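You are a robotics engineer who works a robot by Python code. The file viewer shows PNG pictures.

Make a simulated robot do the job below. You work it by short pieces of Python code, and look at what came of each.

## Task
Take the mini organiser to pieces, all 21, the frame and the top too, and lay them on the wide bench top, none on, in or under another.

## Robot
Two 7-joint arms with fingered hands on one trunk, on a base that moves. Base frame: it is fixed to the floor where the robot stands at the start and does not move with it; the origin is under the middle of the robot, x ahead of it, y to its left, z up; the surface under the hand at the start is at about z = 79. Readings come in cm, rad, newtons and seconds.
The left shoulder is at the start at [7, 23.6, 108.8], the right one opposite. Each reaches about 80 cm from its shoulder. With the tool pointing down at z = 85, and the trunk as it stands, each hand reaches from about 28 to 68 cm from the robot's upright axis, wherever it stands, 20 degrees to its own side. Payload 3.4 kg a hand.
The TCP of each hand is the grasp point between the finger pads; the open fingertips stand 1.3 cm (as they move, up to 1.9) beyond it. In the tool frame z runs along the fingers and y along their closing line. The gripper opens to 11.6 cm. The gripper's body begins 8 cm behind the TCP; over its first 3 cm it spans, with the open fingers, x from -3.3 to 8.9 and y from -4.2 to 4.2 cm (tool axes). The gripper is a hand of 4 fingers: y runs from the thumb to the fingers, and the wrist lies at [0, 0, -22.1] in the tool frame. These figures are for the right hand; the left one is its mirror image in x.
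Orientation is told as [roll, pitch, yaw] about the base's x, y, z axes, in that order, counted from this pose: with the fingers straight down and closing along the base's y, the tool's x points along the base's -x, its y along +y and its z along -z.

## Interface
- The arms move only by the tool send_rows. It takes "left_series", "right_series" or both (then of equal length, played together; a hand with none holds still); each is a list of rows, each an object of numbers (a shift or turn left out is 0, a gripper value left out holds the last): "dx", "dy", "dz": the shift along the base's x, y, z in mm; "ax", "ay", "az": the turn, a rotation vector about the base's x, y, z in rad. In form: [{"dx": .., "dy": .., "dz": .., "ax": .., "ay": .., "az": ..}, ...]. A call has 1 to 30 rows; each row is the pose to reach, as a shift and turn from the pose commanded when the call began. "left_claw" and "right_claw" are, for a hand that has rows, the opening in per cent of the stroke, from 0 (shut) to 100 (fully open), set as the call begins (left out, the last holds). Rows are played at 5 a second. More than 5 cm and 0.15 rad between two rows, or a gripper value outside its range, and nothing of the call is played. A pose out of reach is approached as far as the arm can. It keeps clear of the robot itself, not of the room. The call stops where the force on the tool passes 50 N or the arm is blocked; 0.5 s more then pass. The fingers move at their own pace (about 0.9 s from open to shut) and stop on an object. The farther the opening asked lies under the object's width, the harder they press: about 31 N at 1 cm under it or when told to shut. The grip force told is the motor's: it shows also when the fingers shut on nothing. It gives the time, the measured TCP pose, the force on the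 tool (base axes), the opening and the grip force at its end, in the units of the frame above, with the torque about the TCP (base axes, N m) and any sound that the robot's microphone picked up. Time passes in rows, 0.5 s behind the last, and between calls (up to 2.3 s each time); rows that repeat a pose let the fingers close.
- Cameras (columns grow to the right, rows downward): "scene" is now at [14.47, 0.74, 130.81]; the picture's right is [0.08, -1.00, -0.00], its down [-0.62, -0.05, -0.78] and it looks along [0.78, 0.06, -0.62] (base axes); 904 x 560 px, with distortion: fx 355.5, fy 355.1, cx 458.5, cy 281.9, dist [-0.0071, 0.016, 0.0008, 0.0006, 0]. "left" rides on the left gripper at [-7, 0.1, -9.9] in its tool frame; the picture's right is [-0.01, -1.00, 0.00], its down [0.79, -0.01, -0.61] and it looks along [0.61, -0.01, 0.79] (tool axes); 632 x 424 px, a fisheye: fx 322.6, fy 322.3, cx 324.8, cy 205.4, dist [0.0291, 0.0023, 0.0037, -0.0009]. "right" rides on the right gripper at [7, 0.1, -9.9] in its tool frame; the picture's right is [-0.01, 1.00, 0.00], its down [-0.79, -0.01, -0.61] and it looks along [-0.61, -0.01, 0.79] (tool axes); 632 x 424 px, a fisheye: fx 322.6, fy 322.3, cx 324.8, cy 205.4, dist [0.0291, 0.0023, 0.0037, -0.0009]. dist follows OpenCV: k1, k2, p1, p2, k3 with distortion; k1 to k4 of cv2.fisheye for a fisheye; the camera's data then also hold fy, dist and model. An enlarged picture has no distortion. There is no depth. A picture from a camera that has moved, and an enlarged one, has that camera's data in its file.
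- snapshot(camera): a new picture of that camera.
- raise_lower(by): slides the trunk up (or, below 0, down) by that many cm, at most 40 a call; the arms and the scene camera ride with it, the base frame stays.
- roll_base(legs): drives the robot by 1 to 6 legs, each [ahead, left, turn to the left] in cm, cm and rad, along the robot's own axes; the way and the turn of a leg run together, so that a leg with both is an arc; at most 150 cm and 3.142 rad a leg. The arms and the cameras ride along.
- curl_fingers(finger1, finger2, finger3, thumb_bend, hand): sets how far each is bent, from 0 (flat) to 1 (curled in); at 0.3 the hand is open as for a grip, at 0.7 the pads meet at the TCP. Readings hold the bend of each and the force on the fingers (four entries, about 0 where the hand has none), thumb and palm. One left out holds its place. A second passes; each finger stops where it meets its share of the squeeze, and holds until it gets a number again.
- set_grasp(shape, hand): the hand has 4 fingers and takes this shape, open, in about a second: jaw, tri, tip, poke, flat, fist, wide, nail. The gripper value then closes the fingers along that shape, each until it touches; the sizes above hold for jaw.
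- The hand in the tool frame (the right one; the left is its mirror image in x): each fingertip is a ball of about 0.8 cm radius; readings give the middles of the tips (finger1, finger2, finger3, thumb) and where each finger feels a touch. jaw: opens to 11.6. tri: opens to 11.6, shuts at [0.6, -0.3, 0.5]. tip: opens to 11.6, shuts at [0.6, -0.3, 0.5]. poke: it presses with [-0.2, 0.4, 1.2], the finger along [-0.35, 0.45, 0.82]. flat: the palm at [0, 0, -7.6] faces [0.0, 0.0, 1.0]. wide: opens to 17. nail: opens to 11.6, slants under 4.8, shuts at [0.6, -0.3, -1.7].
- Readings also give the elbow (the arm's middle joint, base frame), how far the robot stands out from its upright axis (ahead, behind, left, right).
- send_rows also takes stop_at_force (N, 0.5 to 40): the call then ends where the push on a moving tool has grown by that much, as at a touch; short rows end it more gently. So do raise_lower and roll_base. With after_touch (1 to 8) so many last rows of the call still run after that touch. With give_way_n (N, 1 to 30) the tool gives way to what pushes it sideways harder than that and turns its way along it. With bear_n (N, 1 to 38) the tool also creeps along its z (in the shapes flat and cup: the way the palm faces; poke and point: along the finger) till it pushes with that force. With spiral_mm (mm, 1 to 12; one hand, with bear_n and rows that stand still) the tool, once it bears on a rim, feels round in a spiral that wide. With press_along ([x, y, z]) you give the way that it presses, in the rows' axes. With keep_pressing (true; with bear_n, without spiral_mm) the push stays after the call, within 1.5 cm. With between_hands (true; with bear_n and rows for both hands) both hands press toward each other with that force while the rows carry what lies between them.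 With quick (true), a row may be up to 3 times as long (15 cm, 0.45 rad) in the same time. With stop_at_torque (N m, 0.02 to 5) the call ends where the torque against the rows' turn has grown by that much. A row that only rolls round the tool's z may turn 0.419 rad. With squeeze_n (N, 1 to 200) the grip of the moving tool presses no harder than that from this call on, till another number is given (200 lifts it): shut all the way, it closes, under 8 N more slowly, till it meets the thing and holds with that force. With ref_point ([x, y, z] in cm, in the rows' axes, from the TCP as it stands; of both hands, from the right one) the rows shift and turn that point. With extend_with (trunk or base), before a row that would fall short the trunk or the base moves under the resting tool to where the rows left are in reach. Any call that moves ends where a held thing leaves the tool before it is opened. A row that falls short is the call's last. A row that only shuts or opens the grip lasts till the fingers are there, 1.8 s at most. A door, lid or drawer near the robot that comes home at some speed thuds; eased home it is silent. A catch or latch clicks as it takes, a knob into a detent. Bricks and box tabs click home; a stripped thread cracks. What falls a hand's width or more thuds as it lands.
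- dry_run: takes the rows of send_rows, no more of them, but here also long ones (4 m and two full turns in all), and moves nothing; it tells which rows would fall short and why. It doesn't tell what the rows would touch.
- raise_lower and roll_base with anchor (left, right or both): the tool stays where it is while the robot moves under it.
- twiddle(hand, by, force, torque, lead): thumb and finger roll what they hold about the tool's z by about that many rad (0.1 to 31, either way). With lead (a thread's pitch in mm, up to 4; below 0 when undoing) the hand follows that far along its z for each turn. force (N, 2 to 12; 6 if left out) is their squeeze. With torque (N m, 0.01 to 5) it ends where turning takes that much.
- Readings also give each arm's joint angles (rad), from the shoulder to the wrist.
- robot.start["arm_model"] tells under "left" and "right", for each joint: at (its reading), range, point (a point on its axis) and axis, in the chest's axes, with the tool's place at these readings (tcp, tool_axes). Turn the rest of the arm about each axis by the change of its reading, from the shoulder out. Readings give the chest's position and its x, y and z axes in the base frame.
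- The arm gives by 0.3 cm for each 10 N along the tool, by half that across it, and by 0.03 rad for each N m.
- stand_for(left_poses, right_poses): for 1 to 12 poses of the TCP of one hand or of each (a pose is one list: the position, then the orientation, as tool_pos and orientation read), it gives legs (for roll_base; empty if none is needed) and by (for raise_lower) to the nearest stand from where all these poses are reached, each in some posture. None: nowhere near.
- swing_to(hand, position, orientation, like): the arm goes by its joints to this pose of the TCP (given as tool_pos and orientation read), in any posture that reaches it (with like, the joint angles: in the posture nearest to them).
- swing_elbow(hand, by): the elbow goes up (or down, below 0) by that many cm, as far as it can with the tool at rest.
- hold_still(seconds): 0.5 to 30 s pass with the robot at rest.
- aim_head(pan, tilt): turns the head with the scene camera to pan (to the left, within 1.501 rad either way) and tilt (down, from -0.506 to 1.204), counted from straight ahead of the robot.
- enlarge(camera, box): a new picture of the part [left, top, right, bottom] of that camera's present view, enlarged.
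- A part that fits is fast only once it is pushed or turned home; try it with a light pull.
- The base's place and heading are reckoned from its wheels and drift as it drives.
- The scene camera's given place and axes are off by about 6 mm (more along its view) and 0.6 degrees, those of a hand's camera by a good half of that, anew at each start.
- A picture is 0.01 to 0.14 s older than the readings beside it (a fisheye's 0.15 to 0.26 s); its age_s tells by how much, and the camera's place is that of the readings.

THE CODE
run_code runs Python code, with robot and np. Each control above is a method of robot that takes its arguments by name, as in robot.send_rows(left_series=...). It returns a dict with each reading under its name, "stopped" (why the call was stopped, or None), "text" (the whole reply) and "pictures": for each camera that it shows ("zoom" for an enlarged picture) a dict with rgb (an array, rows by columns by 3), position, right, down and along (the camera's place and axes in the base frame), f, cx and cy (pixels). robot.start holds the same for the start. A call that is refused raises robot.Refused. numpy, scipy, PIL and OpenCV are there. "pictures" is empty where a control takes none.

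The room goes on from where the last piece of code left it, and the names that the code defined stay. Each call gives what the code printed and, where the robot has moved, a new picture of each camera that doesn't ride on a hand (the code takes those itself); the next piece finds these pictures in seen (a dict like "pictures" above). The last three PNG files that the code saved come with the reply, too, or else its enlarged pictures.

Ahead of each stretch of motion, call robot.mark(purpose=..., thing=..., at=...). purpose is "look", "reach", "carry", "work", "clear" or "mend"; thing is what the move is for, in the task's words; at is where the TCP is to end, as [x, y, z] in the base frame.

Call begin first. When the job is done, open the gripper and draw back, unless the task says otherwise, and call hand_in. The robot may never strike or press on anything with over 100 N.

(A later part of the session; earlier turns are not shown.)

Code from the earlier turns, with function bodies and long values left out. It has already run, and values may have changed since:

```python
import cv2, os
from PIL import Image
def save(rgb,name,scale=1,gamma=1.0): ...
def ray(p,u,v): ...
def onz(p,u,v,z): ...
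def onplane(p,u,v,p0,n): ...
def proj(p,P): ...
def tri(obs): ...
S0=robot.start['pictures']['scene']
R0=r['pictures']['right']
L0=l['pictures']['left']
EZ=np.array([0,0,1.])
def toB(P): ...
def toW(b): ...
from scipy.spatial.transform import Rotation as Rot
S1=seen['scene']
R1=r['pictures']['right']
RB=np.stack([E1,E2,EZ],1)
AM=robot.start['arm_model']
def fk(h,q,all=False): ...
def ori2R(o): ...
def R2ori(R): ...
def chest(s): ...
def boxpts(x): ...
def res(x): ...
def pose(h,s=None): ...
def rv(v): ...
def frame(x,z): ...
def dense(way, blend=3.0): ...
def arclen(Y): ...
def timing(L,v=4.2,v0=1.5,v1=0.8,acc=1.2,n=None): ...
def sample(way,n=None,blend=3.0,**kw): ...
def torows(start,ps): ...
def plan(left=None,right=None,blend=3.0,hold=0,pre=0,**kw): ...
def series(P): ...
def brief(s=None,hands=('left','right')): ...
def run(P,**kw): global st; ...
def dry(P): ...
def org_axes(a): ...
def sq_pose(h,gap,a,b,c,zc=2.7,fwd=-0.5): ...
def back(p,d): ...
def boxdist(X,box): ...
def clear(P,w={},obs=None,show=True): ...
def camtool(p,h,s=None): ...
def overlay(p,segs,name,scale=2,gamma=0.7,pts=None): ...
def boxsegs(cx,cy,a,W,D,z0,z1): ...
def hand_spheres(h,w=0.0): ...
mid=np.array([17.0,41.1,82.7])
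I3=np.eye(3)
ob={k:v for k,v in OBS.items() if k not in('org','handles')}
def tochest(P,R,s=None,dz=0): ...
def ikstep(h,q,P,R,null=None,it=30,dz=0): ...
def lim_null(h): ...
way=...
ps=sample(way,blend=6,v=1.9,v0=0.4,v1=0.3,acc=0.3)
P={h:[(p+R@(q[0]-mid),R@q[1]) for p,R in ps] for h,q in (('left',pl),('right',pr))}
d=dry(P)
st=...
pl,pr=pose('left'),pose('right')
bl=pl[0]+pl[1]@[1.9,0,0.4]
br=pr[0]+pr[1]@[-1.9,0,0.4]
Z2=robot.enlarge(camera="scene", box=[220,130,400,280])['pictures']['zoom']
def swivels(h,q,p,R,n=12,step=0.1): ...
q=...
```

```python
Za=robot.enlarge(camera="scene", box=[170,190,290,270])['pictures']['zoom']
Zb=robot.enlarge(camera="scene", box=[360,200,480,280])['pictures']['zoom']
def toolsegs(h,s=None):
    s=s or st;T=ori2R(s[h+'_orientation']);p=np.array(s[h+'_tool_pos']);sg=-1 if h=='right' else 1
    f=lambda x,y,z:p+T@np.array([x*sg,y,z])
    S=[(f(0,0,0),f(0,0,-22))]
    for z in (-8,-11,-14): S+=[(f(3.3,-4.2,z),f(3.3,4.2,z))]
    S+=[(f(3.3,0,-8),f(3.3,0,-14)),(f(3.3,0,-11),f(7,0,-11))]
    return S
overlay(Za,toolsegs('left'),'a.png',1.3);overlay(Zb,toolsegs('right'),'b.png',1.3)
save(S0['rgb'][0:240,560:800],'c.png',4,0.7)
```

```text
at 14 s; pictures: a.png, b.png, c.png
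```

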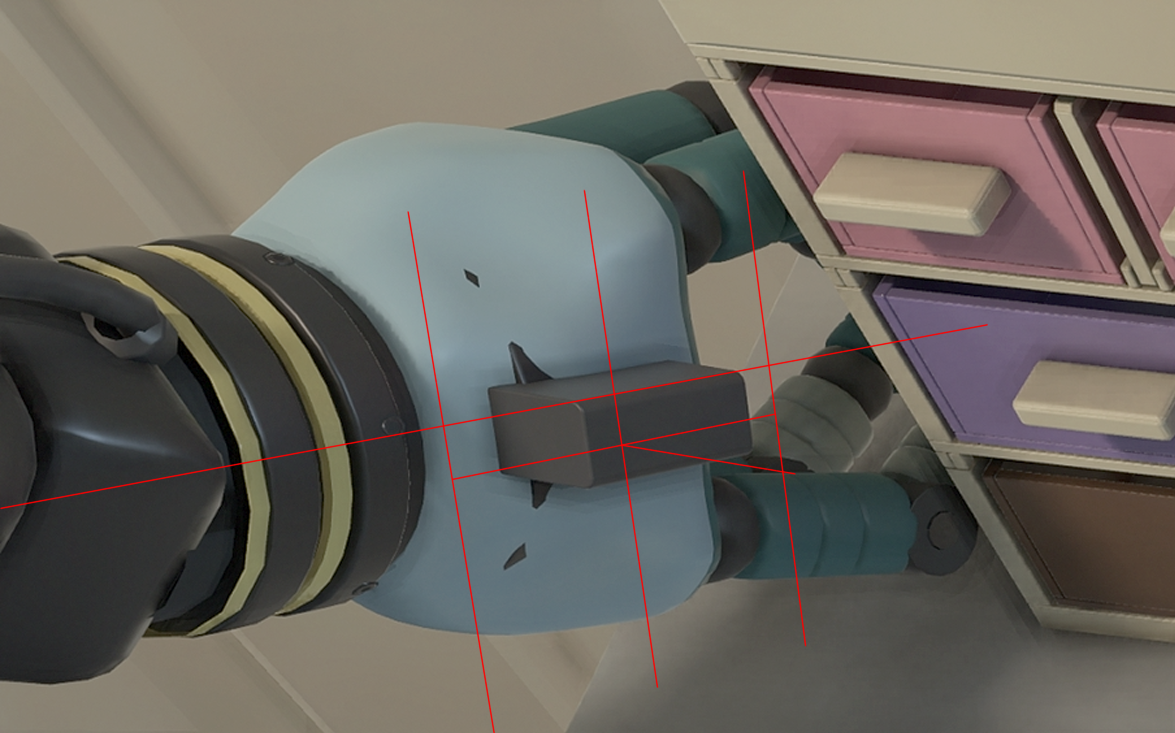

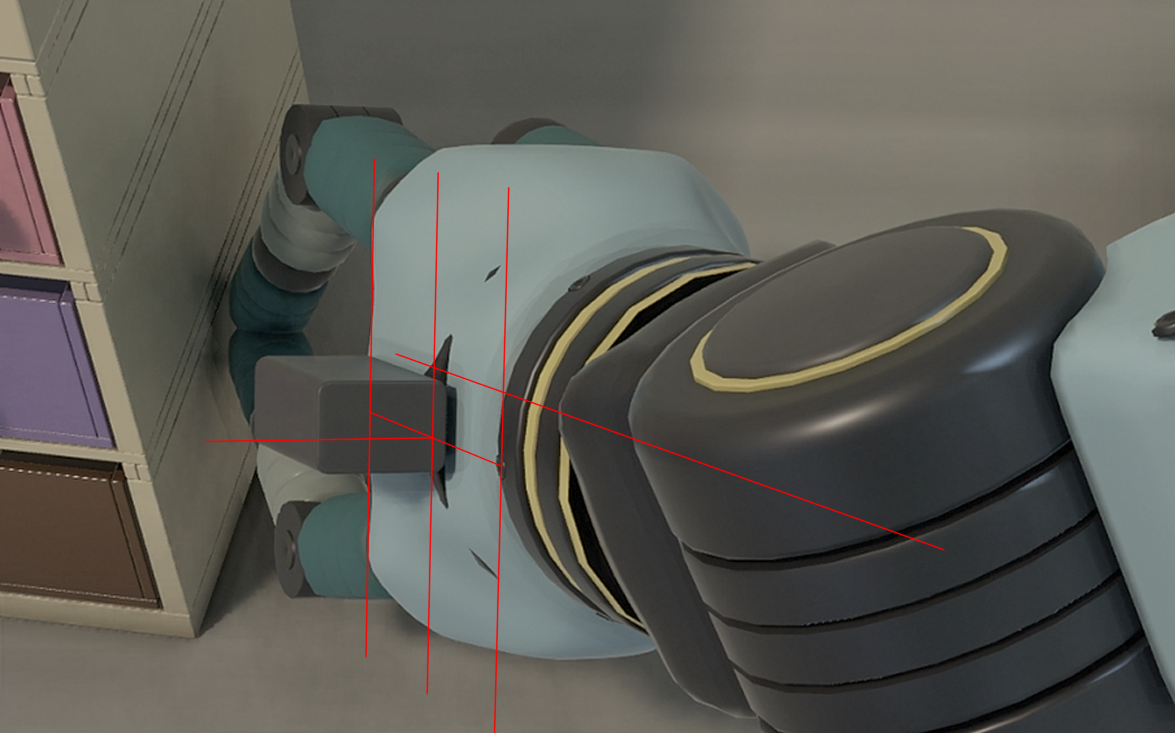

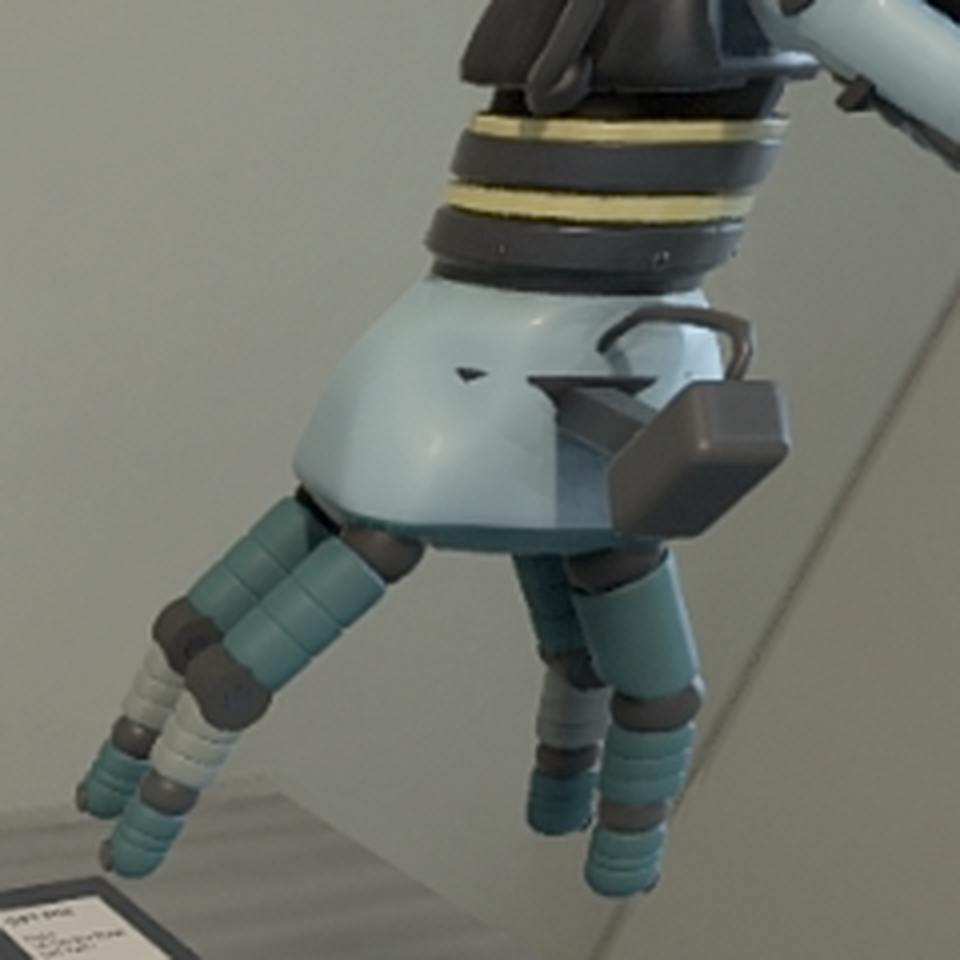

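```python
_hs=hand_spheres
def hand_spheres(h,w=0.0):
    s=1 if h=='right' else -1
    return np.vstack([_hs(h,w),[[-s*5,0,-10.6,1.6],[-s*5,0,-12.8,1.6]]])
def simq(h,ps,q=None,null=False,dz=0):
    q=np.array(q if q is not None else st[h+'_joint angles']);rg=np.array(AM[h]['range']);Q=[];EL=[];E=[]
    for p,R in ps:
        q,e,el=ikstep(h,q,p,R,lim_null(h) if null else None,it=10 if null else 12,dz=dz);Q.append(q);EL.append(el);E.append(e)
    Q=np.array(Q);m=np.minimum(Q-rg[:,0],rg[:,1]-Q)
    return Q,m,np.array(EL),np.array(E)
mid=(bl+br)/2;a0=np.arctan2(*(br-bl)[[1,0]])
def slide(way,rl,rr,sq=0.0):
    ps=sample(way,blend=5,v=1.8,v0=0.4,v1=0.3,acc=0.3);n=len(ps);P={}
    for h,q,b,w,sg in (('left',pl,bl,rl,1),('right',pr,br,rr,-1)):
        P[h]=[]
        for i,(p,R) in enumerate(ps):
            t=min(1,(i+1)/(n*0.6));t=t*t*(3-2*t)*0.5+0.5*t;Rx=rv(np.array(w)*t)
            P[h].append((p+R@(b-mid+Rx@(q[0]-b)),R@Rx@q[1]))
    return ps,P
end=np.array([41.4,19.8,mid[2]])
way=[(mid,I3),(np.array([27,21.5,mid[2]]),rv([0,0,-a0*0.9])),(end,rv([0,0,-a0]))]
for rz in (0,-0.2,-0.4,-0.6):
  for ry in (0,-0.2,0.2):
    for rx in (0,-0.2,-0.4):
        ps,P=slide(way,[rx,ry,rz],[0,0,0]);Q,m,EL,E=simq('left',P['left'])
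        print('L',rx,ry,rz,'margin',m[1:].min(0).round(2),'end',Q[-1],'dq',np.abs(np.diff(Q,axis=0)).max().round(2))
for rz in (0,0.2,-0.2):
    for rx in (0,-0.2,-0.4):
        ps,P=slide(way,[0,0,0],[rx,0,rz]);Q,m,EL,E=simq('right',P['right'])
        print('R',rx,rz,'margin',m.min(0).round(2),'end',Q[-1])
```

```text
L 0 0 0 margin [ 0.61  0.99 -0.44  0.14  2.41  0.87  2.14] end [ 1.98  0.58 -2.53  2.36  0.12 -1.13 -0.78] dq 0.09
L -0.2 0 0 margin [ 0.52  0.81 -0.51  0.18  2.43  1.21  2.21] end [ 2.24  0.41 -2.67  2.32  0.33 -0.8  -0.6 ] dq 0.1
L -0.4 0 0 margin [ 0.47  0.6  -0.55  0.26  2.45  1.61  2.23] end [ 2.42  0.2  -2.8   2.24  0.38 -0.4  -0.37] dq 0.11
L 0 -0.2 0 margin [ 0.69  1.16 -0.33  0.16  2.4   0.93  2.14] end [ 1.83  0.76 -2.49  2.35 -0.15 -1.08 -0.69] dq 0.08
L -0.2 -0.2 0 margin [ 0.56  1.07 -0.47  0.18  2.42  1.19  2.21] end [ 2.08  0.67 -2.61  2.34  0.07 -0.82 -0.57] dq 0.08
L -0.4 -0.2 0 margin [ 0.5   0.92 -0.52  0.24  2.44  1.51  2.23] end [ 2.28  0.52 -2.74  2.27  0.19 -0.5  -0.39] dq 0.09
L 0 0.2 0 margin [ 0.57  0.77 -0.48  0.13  2.42  0.86  2.13] end [ 2.11  0.37 -2.55  2.34  0.38 -1.14 -0.84] dq 0.1
L -0.2 0.2 0 margin [ 0.5   0.52 -0.53  0.19  2.28  1.3   2.21] end [ 2.38  0.12 -2.7   2.29  0.59 -0.71 -0.63] dq 0.11
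L -0.4 0.2 0 margin [ 0.42  0.26 -0.57  0.29  2.31  1.72  2.23] end [ 2.54 -0.14 -2.84  2.19  0.55 -0.24 -0.34] dq 0.13
L 0 0 -0.2 margin [ 0.58  1.09 -0.45  0.18  2.39  1.14  2.1 ] end [ 2.05  0.69 -2.63  2.34 -0.08 -0.87 -0.84] dq 0.09
L -0.2 0 -0.2 margin [ 0.51  0.9  -0.51  0.22  2.41  1.41  2.2 ] end [ 2.27  0.5  -2.75  2.29  0.08 -0.59 -0.62] dq 0.09
L -0.4 0 -0.2 margin [ 0.48  0.75 -0.53  0.31  2.42  1.74  2.22] end [ 2.39  0.35 -2.83  2.2   0.1  -0.27 -0.4 ] dq 0.1
L 0 -0.2 -0.2 margin [ 0.74  1.21 -0.26  0.21  2.35  1.22  2.11] end [ 1.86  0.9  -2.53  2.3  -0.34 -0.78 -0.74] dq 0.07
L -0.2 -0.2 -0.2 margin [ 0.57  1.19 -0.43  0.24  2.4   1.44  2.2 ] end [ 2.09  0.79 -2.66  2.28 -0.14 -0.57 -0.62] dq 0.08
L -0.4 -0.2 -0.2 margin [ 0.52  1.05 -0.47  0.31  2.42  1.71  2.21] end [ 2.25  0.65 -2.76  2.21 -0.05 -0.3  -0.44] dq 0.08
L 0 0.2 -0.2 margin [ 0.54  0.84 -0.51  0.16  2.4   1.1   2.09] end [ 2.19  0.44 -2.67  2.34  0.18 -0.91 -0.87] dq 0.09
L -0.2 0.2 -0.2 margin [ 0.48  0.6  -0.55  0.22  2.42  1.46  2.2 ] end [ 2.4   0.2  -2.79  2.28  0.29 -0.55 -0.61] dq 0.1
L -0.4 0.2 -0.2 margin [ 0.45  0.45 -0.56  0.34  2.43  1.82  2.22] end [ 2.49  0.05 -2.87  2.17  0.23 -0.18 -0.36] dq 0.11
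L 0 0 -0.4 margin [ 0.6   1.18 -0.39  0.24  2.35  1.42  2.09] end [ 2.09  0.78 -2.69  2.27 -0.28 -0.59 -0.85] dq 0.08
L -0.2 0 -0.4 margin [ 0.53  1.02 -0.45  0.3   2.38  1.64  2.19] end [ 2.26  0.62 -2.78  2.22 -0.18 -0.37 -0.63] dq 0.09
L -0.4 0 -0.4 margin [ 0.52  0.91 -0.46  0.39  2.4   1.9   2.2 ] end [ 2.32  0.51 -2.81  2.12 -0.16 -0.09 -0.44] dq 0.08
L 0 -0.2 -0.4 margin [0.96 1.12 0.03 0.3  2.21 1.58 2.08] end [ 1.71  1.09 -2.34  2.22 -0.44 -0.43 -0.92] dq 0.11
L -0.2 -0.2 -0.4 margin [ 0.68  1.29 -0.28  0.33  2.37  1.72  2.18] end [ 2.04  0.92 -2.61  2.18 -0.33 -0.29 -0.67] dq 0.07
L -0.4 -0.2 -0.4 margin [ 0.61  1.2  -0.34  0.41  2.4   1.81  2.2 ] end [ 2.16  0.8  -2.68  2.1  -0.25 -0.07 -0.51] dq 0.07
L 0 0.2 -0.4 margin [ 0.52  0.91 -0.5   0.21  2.37  1.34  2.09] end [ 2.25  0.5  -2.77  2.3  -0.05 -0.67 -0.87] dq 0.1
L -0.2 0.2 -0.4 margin [ 0.48  0.71 -0.53  0.28  2.39  1.63  2.19] end [ 2.39  0.31 -2.84  2.23 -0.01 -0.38 -0.61] dq 0.09
L -0.4 0.2 -0.4 margin [ 0.47  0.63 -0.52  0.4   2.41  1.94  2.21] end [ 2.43  0.23 -2.86  2.11 -0.05 -0.07 -0.4 ] dq 0.1
L 0 0 -0.6 margin [ 0.78  1.22 -0.15  0.34  2.21  1.72  2.06] end [ 2.05  0.9  -2.63  2.17 -0.48 -0.29 -0.86] dq 0.07
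L -0.2 0 -0.6 margin [ 0.64  1.17 -0.29  0.4   2.3   1.83  2.17] end [ 2.18  0.77 -2.7   2.11 -0.42 -0.1  -0.66] dq 0.07
L -0.4 0 -0.6 margin [ 0.62  1.08 -0.31  0.51  2.37  1.65  2.19] end [ 2.21  0.68 -2.7   2.   -0.35  0.13 -0.53] dq 0.06
L 0 -0.2 -0.6 margin [1.04 1.12 0.12 0.42 2.33 1.79 1.59] end [ 1.42  1.19 -1.98  2.1  -0.18 -0.08 -1.38] dq 0.09
L -0.2 -0.2 -0.6 margin [0.94 1.21 0.04 0.46 2.33 1.7  2.02] end [ 1.86  1.04 -2.4   2.05 -0.35  0.02 -0.88] dq 0.06
L -0.4 -0.2 -0.6 margin [ 0.79  1.31 -0.11  0.55  2.37  1.56  2.18] end [ 2.    0.91 -2.51  1.97 -0.32  0.2  -0.67] dq 0.05
L 0 0.2 -0.6 margin [ 0.55  0.99 -0.44  0.29  2.29  1.59  2.08] end [ 2.27  0.59 -2.8   2.22 -0.31 -0.41 -0.83] dq 0.09
L -0.2 0.2 -0.6 margin [ 0.52  0.86 -0.45  0.37  2.36  1.84  2.18] end [ 2.34  0.46 -2.83  2.14 -0.29 -0.17 -0.6 ] dq 0.09
L -0.4 0.2 -0.6 margin [ 0.53  0.82 -0.43  0.49  2.39  1.73  2.19] end [ 2.35  0.41 -2.8   2.02 -0.29  0.11 -0.46] dq 0.08
R 0 0 margin [ 1.14  0.62  0.21  0.31 -0.24  1.32  0.94] end [ 1.82  1.12 -2.36  2.21 -3.1   0.29  1.86]
R -0.2 0 margin [ 0.85  0.62 -0.03  0.36  0.1   1.32  0.96] end [ 2.12  0.93 -2.6   2.16 -2.59  0.17  1.7 ]
R -0.4 0 margin [ 0.62  0.62 -0.33  0.45  0.12  1.33  0.96] end [ 2.35  0.5  -2.89  2.06 -2.05 -0.15  1.59]
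R 0 0.2 margin [ 1.06  0.62  0.12  0.43 -0.22  1.33  0.96] end [ 1.91  1.07 -2.45  2.08 -3.08 -0.    1.8 ]
R -0.2 0.2 margin [ 0.79  0.62 -0.16  0.49  0.1   1.34  0.96] end [ 2.18  0.8  -2.72  2.02 -2.67 -0.14  1.73]
R -0.4 0.2 margin [ 0.66  0.62 -0.39  0.59  0.12  1.35  0.97] end [ 2.31  0.42 -2.95  1.92 -2.32 -0.41  1.75]
R 0 -0.2 margin [ 1.22  0.62  0.27  0.21 -0.28  1.16  0.87] end [ 1.74  1.1  -2.3   2.3  -3.15  0.6   2.01]
R -0.2 -0.2 margin [1.03 0.62 0.19 0.25 0.1  1.27 0.94] end [ 1.94  1.02 -2.38  2.26 -2.65  0.5   1.79]
R -0.4 -0.2 margin [0.85 0.61 0.07 0.34 0.12 1.32 0.96] end [ 2.12  0.88 -2.49  2.17 -2.07  0.4   1.49]
at 14 s; pictures: none, as the robot has not moved
```

```python
ps,P=slide(way,[-0.05,-0.2,-0.65],[-0.2,0,-0.15])
n=len(ps)
P['left']=[(p+EZ*0.45*min(1,(i+1)/8),R) for i,(p,R) in enumerate(P['left'])]
for h in P:
    Q,m,EL,E=simq(h,P[h]);print(h,m.min(0),m[1:].min(0),Q[-1],EL[:,2].min(),EL[-1])
c=clear(P,obs=ob)
for h in P:
    S=hand_spheres(h);ds=[]
    for (p,R),(pm,Rm) in zip(P[h],ps):
        a=a0+Rot.from_matrix(Rm).as_rotvec()[2];uu,vv=org_axes(a);X=S[:,:3]@R.T+p
        dd=boxdist(X,(pm[0],pm[1],a,18.3,11,79,96))-S[:,3];d2=boxdist(X,(pm[0]-vv[0]*6.4,pm[1]-vv[1]*6.4,a,15,2,79,92))-S[:,3]
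        ds.append((dd[S[:,2]<-2].min(),d2.min()))
    print(h,np.array(ds).min(0))
print(n,P['left'][-1],P['right'][-1])
```

```text
left [0.99 1.14 0.05 0.45 2.34 1.71 1.71] [1.03 1.14 0.11 0.45 2.34 1.71 1.71] [ 1.61  1.15 -2.15  2.07 -0.25  0.01 -1.22] 107.47735176469236 [ -6.77  -7.21 107.59]
right [0.99 0.62 0.14 0.28 0.1  1.31 0.95] [0.99 0.64 0.14 0.28 0.11 1.31 0.95] [ 1.98  1.01 -2.43  2.24 -2.62  0.42  1.75] 108.45752869011086 [ 86.64  -4.84 113.27]
clear {'left:bench': (0.45, 11), 'right:bench': (0.82, 0), 'right:printer': (5.33, 0), 'right:label': (3.09, 11), 'hands': (17.8, 15)}
left [0.21 1.05]
right [0.95 2.83]
20 (array([30.03, 20.91, 82.73]), array([[ 0.65, -0.16,  0.74],
       [-0.69, -0.54,  0.49],
       [ 0.32, -0.83, -0.46]])) (array([53.09, 20.11, 82.57]), array([[ 0.88, -0.03, -0.48],
       [ 0.28, -0.78,  0.55],
       [-0.4 , -0.62, -0.68]]))
at 14 s; pictures: none, as the robot has not moved
```

```python
P['left']=[(p+EZ*0.35*min(1,(i+1)/6),R) for i,(p,R) in enumerate(P['left'])]
P={h:[pose(h)]*2+v for h,v in P.items()}
robot.mark(purpose="carry",thing="mini organiser",at=list(map(float,toW(P['right'][-1][0]))))
run(P,bear_n=11,between_hands=True)
Z2=robot.enlarge(camera="scene", box=[350,170,570,360])['pictures']['zoom'];save(Z2['rgb'],'a.png',1.5,0.7)
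```

```text
t 19.2 stopped: None chest z 108.8
  left P [26.38 21.17 83.17] z [ 0.74  0.49 -0.46] x [ 0.65 -0.69  0.31] F [-2.22 -0.74  0.5 ] T [-0.02  0.04 -0.05] w 0.0 g 15.1 ff [0.0, 0.1, 0.0, 0.0, 0.0, 0.0]
     q [1.644, 1.262, -2.164, 2.047, -0.316, 0.133, -1.208] elbow [ -7.78 -10.03 107.78]
  right P [56.83 19.93 82.66] z [-0.49  0.55 -0.68] x [ 0.87  0.28 -0.4 ] F [ 0.49 -0.94 -0.3 ] T [0.01 0.02 0.  ] w 0.01 g 15.0 ff [0.1, 0.1, 0.0, 0.0, 0.1, 0.0]
     q [1.957, 1.204, -2.393, 2.244, -2.379, 0.393, 1.368] elbow [ 89.58  -8.94 111.09]
  >> left joints allow a turn about the tool's z of: [2.443, -5.236]
  >> right joints allow a turn about the tool's z of: [1.92, -4.538]
at 19 s; pictures: scene, a.png
```

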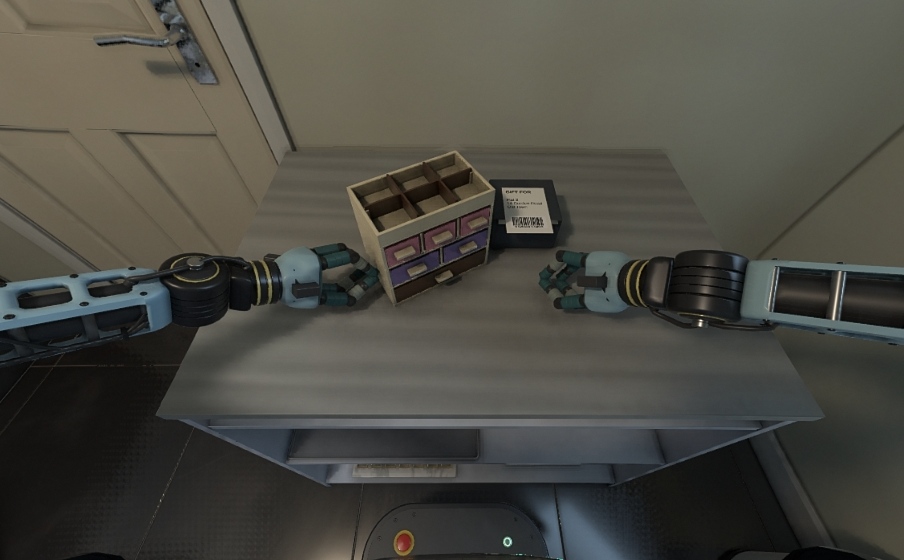

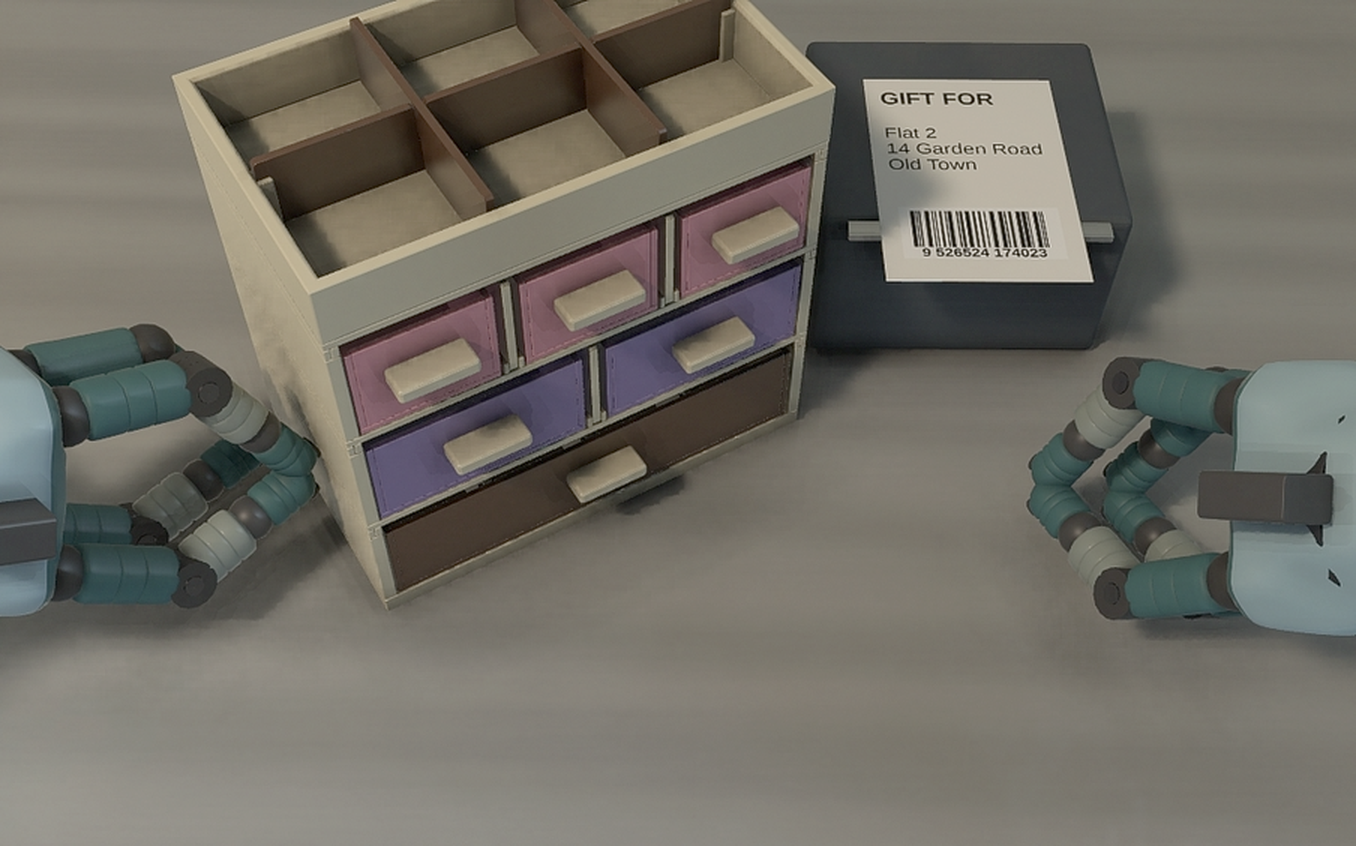

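```python
S3=seen['scene']
Z3=robot.enlarge(camera="scene", box=[335,140,570,315])['pictures']['zoom'];save(Z3['rgb'],'a.png',1.5,0.7)
a=np.concatenate([S1['rgb'][170:260,480:580],S3['rgb'][170:260,480:580]],1);save(a,'b.png',6,0.6)
l=robot.snapshot(camera='left');r=robot.snapshot(camera='right');L3=l['pictures']['left'];R3=r['pictures']['right']
save(np.concatenate([L3['rgb'],R3['rgb']],1),'c.png',1.3,0.7)
print(S1['position'],S3['position'],S1['along'],S3['along'],st['robot x, y, heading'])
```

```text
[ 42.08 -30.14 128.6 ] [ 41.92 -30.13 128.65] [ 0.55  0.22 -0.8 ] [ 0.56  0.22 -0.8 ] [29.85, -35.21, 0.375]
at 19 s; pictures: a.png, b.png, c.png
```

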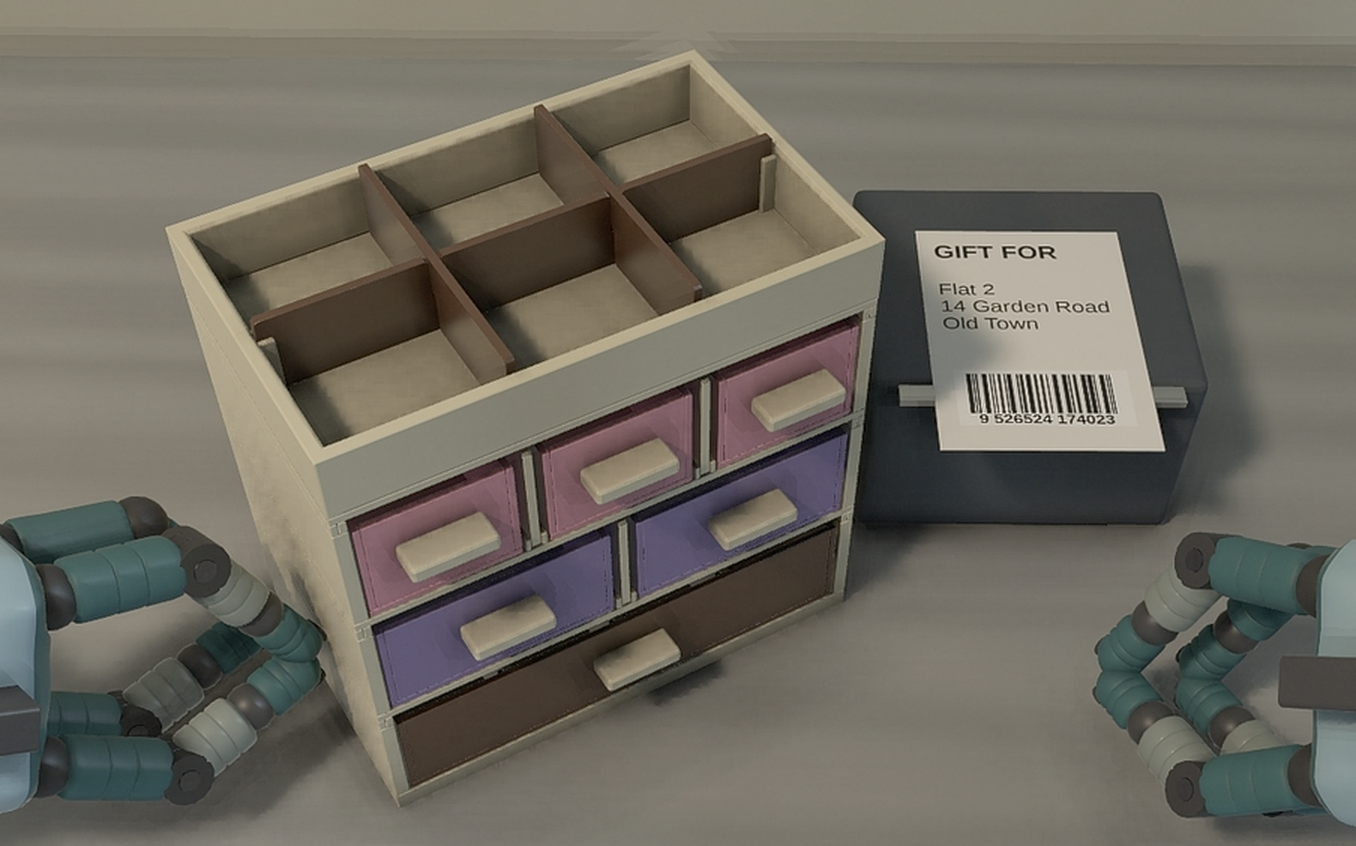

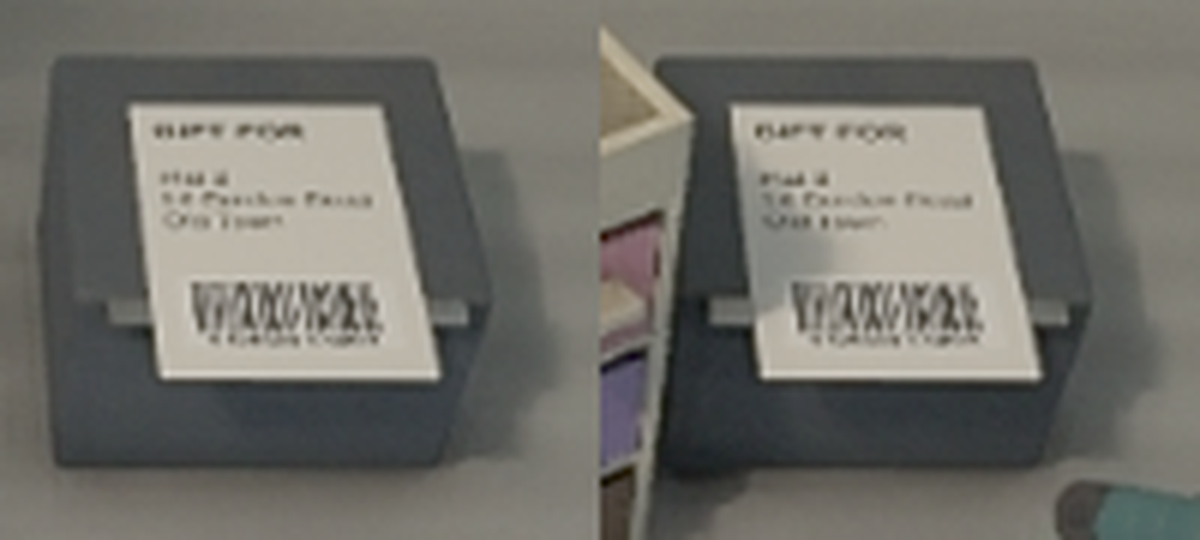

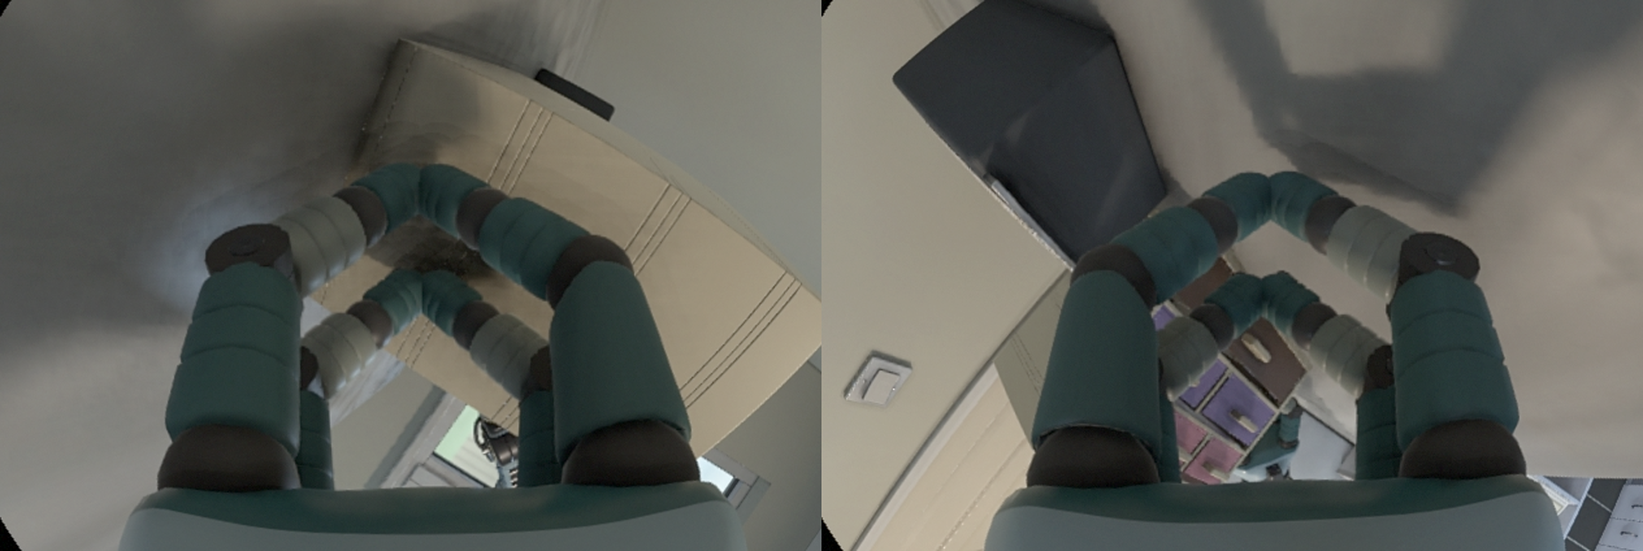

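```python
CAL={'scene':np.zeros(6),'left':np.zeros(6),'right':np.zeros(6)}
def cal(p,cam,x=None):
    x=CAL[cam] if x is None else x
    M=np.stack([p['right'],p['down'],p['along']],1);U,_,Vt=np.linalg.svd(M);M=U@Vt
    q=dict(p);q['position']=p['position']+M@x[:3];M2=M@rv(x[3:]);q['right'],q['down'],q['along']=M2.T
    return q
def tipsW(h,s): return np.array(s[h+'_fingertips'])@ori2R(s[h+'_orientation']).T+np.array(s[h+'_tool_pos'])
def crop(p,c,half=30,sc=6,gamma=0.7):
    M=np.array([[sc,0,-(c[0]-half)*sc],[0,sc,-(c[1]-half)*sc]],float)
    a=cv2.warpAffine(p['rgb'],M,(2*half*sc,2*half*sc),flags=cv2.INTER_CUBIC)
    return (np.clip((a/255.)**gamma,0,1)*255).astype(np.uint8)
def circle3(p,C,r,n=60):
    d=C-p['position'];D=np.linalg.norm(d);d/=D;a=np.cross(d,p['right']);a/=np.linalg.norm(a);b=np.cross(d,a);t=np.linspace(0,2*np.pi,n)
    return proj(p,C+r*(np.cos(t)[:,None]*a+np.sin(t)[:,None]*b))
def tipsheet(items,half=30,sc=6):
    rows=[]
    for p,T in items:
        row=[]
        for C in T:
            c=np.round(proj(p,C)[0]);a=crop(p,c,half,sc);uv=(circle3(p,C,0.8)-(c-half))*sc
            cv2.polylines(a,[np.round(uv).astype(np.int32)],True,(255,0,0),1,cv2.LINE_AA);row.append(a)
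        rows.append(np.concatenate(row,1))
    return np.concatenate(rows,0)
s0=robot.start
Image.fromarray(tipsheet([(L0,tipsW('left',s0)),(R0,tipsW('right',s0))])).save('a.png')
Image.fromarray(tipsheet([(S0,tipsW('left',s0)),(S0,tipsW('right',s0))],half=18,sc=10)).save('b.png')
st3=st
Z3L=robot.enlarge(camera="scene", box=[320,235,410,325])['pictures']['zoom'];Z3R=robot.enlarge(camera="scene", box=[520,235,610,325])['pictures']['zoom']
Image.fromarray(tipsheet([(Z3L,tipsW('left',st)),(Z3R,tipsW('right',st))],half=90,sc=2)).save('c.png')
```

```text
at 19 s; pictures: a.png, b.png, c.png
```

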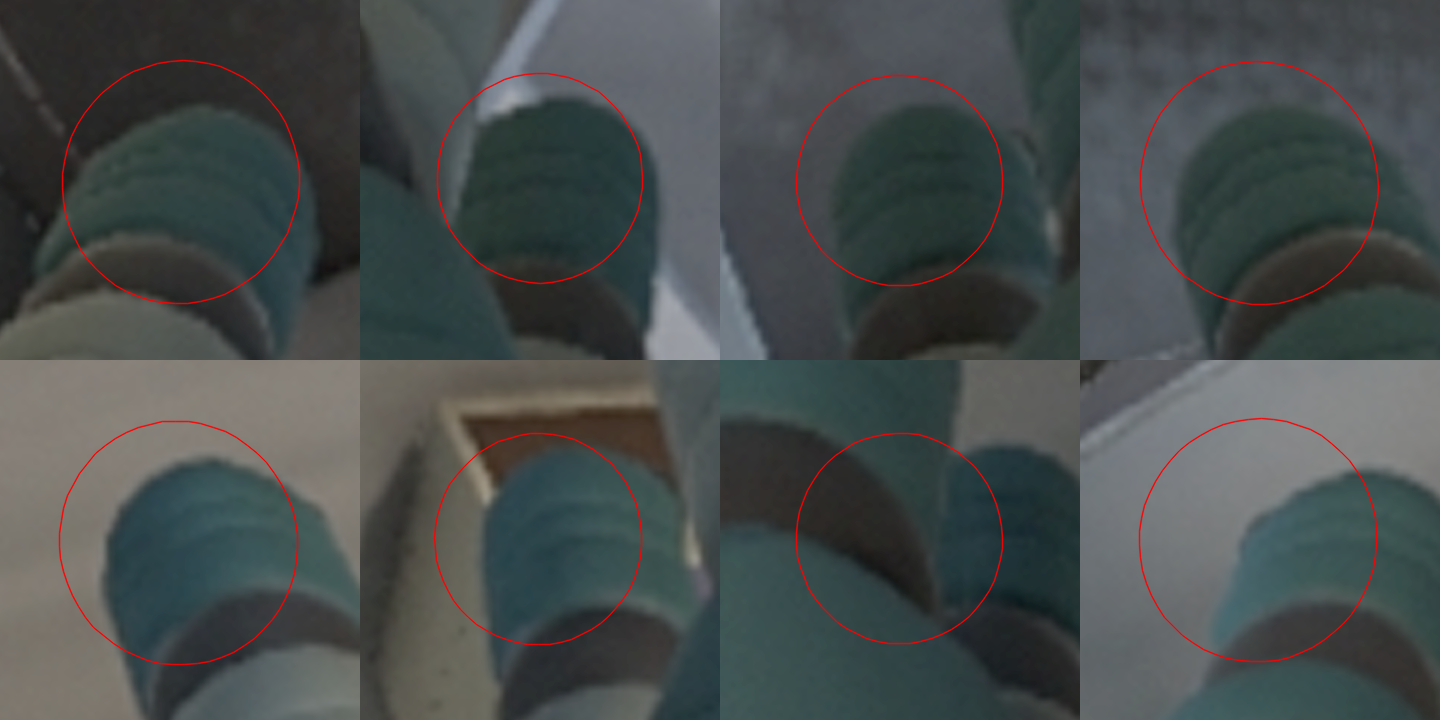

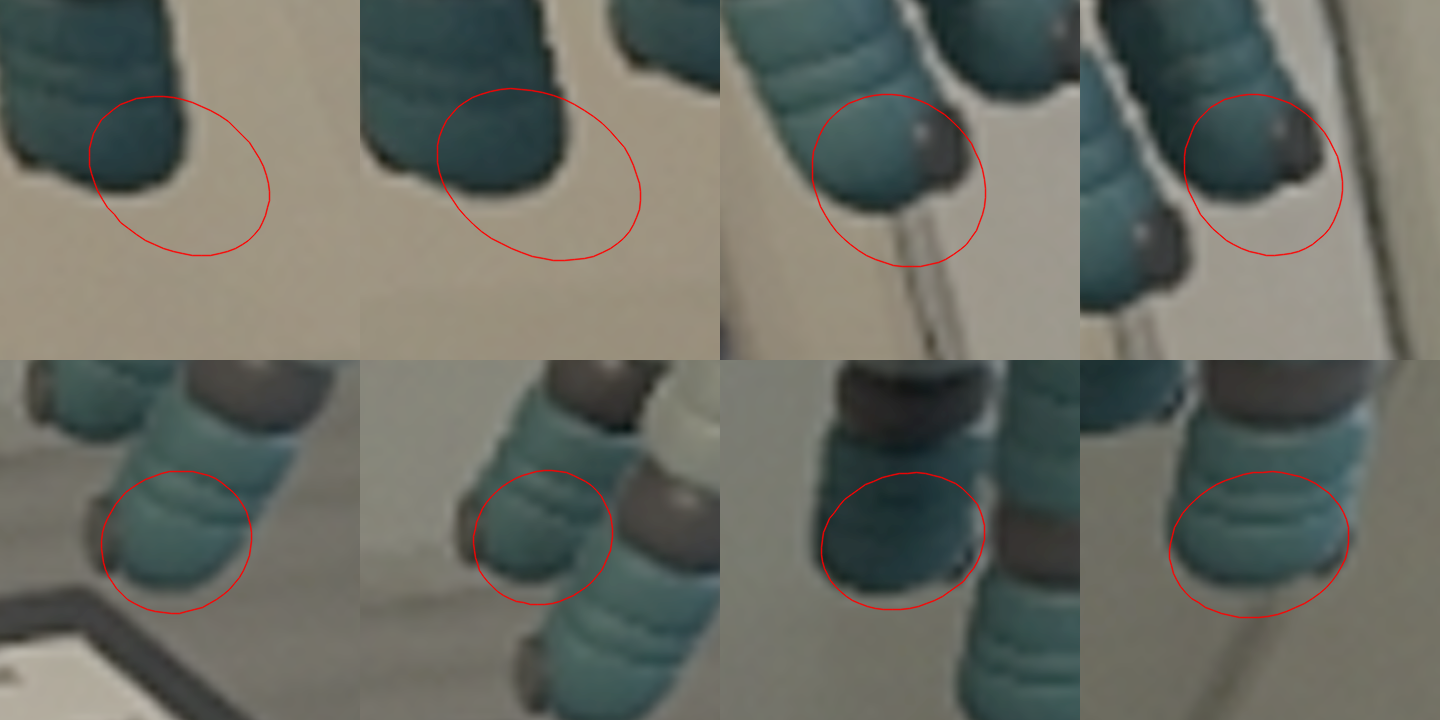

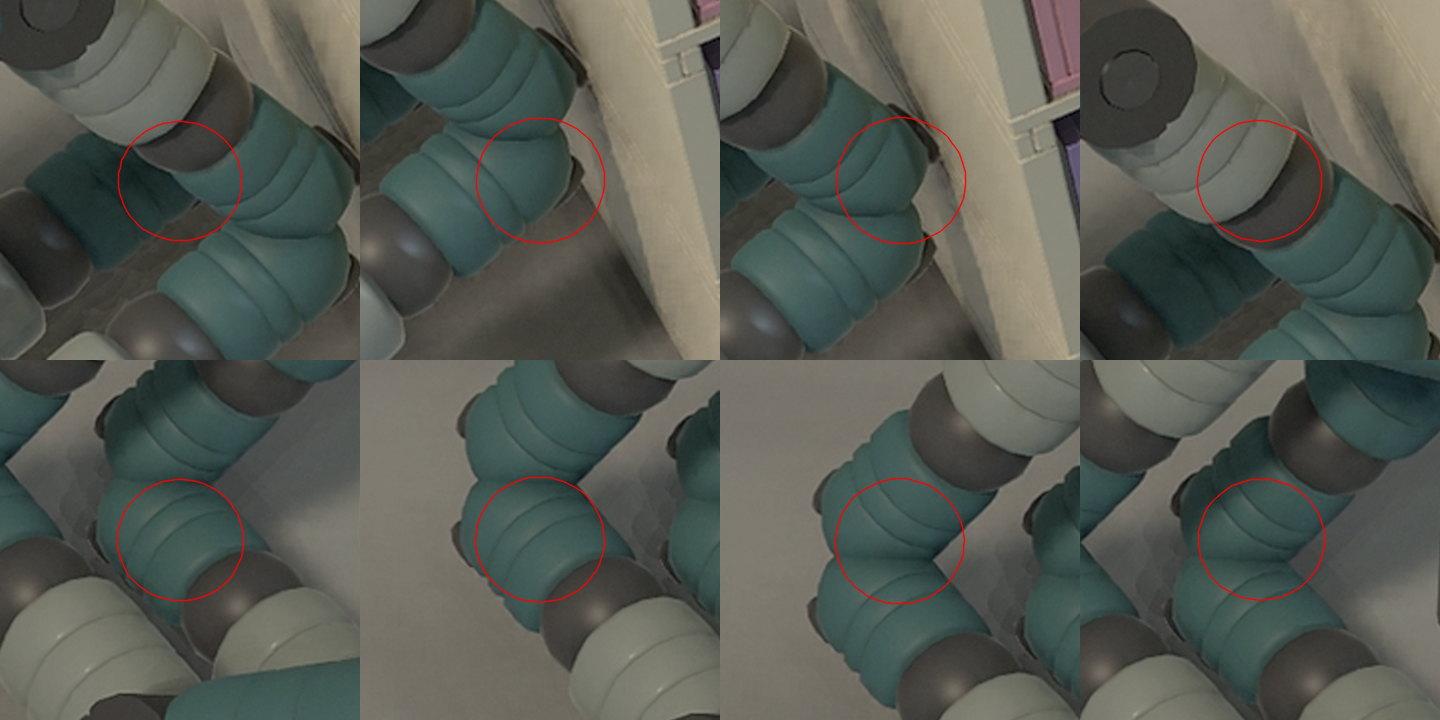

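```python
def grid(p,name,scale=1.5,gamma=0.65,step=100):
    a=(np.clip((p['rgb']/255.)**gamma,0,1)*255).astype(np.uint8);a=cv2.resize(a,None,fx=scale,fy=scale,interpolation=cv2.INTER_CUBIC)
    Image.fromarray(a).save(name);print(name,p['rgb'].shape,p['f'])
ZL3=robot.enlarge(camera="left", box=[220,10,632,330])['pictures']['zoom'];grid(ZL3,'a.png',1)
ZR3=robot.enlarge(camera="right", box=[110,110,420,400])['pictures']['zoom'];grid(ZR3,'b.png',1)
a=crop(R1,(575,180),half=80,sc=6);Image.fromarray(a).save('c.png')
```

```text
a.png (632, 632, 3) 320.3
b.png (632, 632, 3) 512.3
at 19 s; pictures: a.png, b.png, c.png
```

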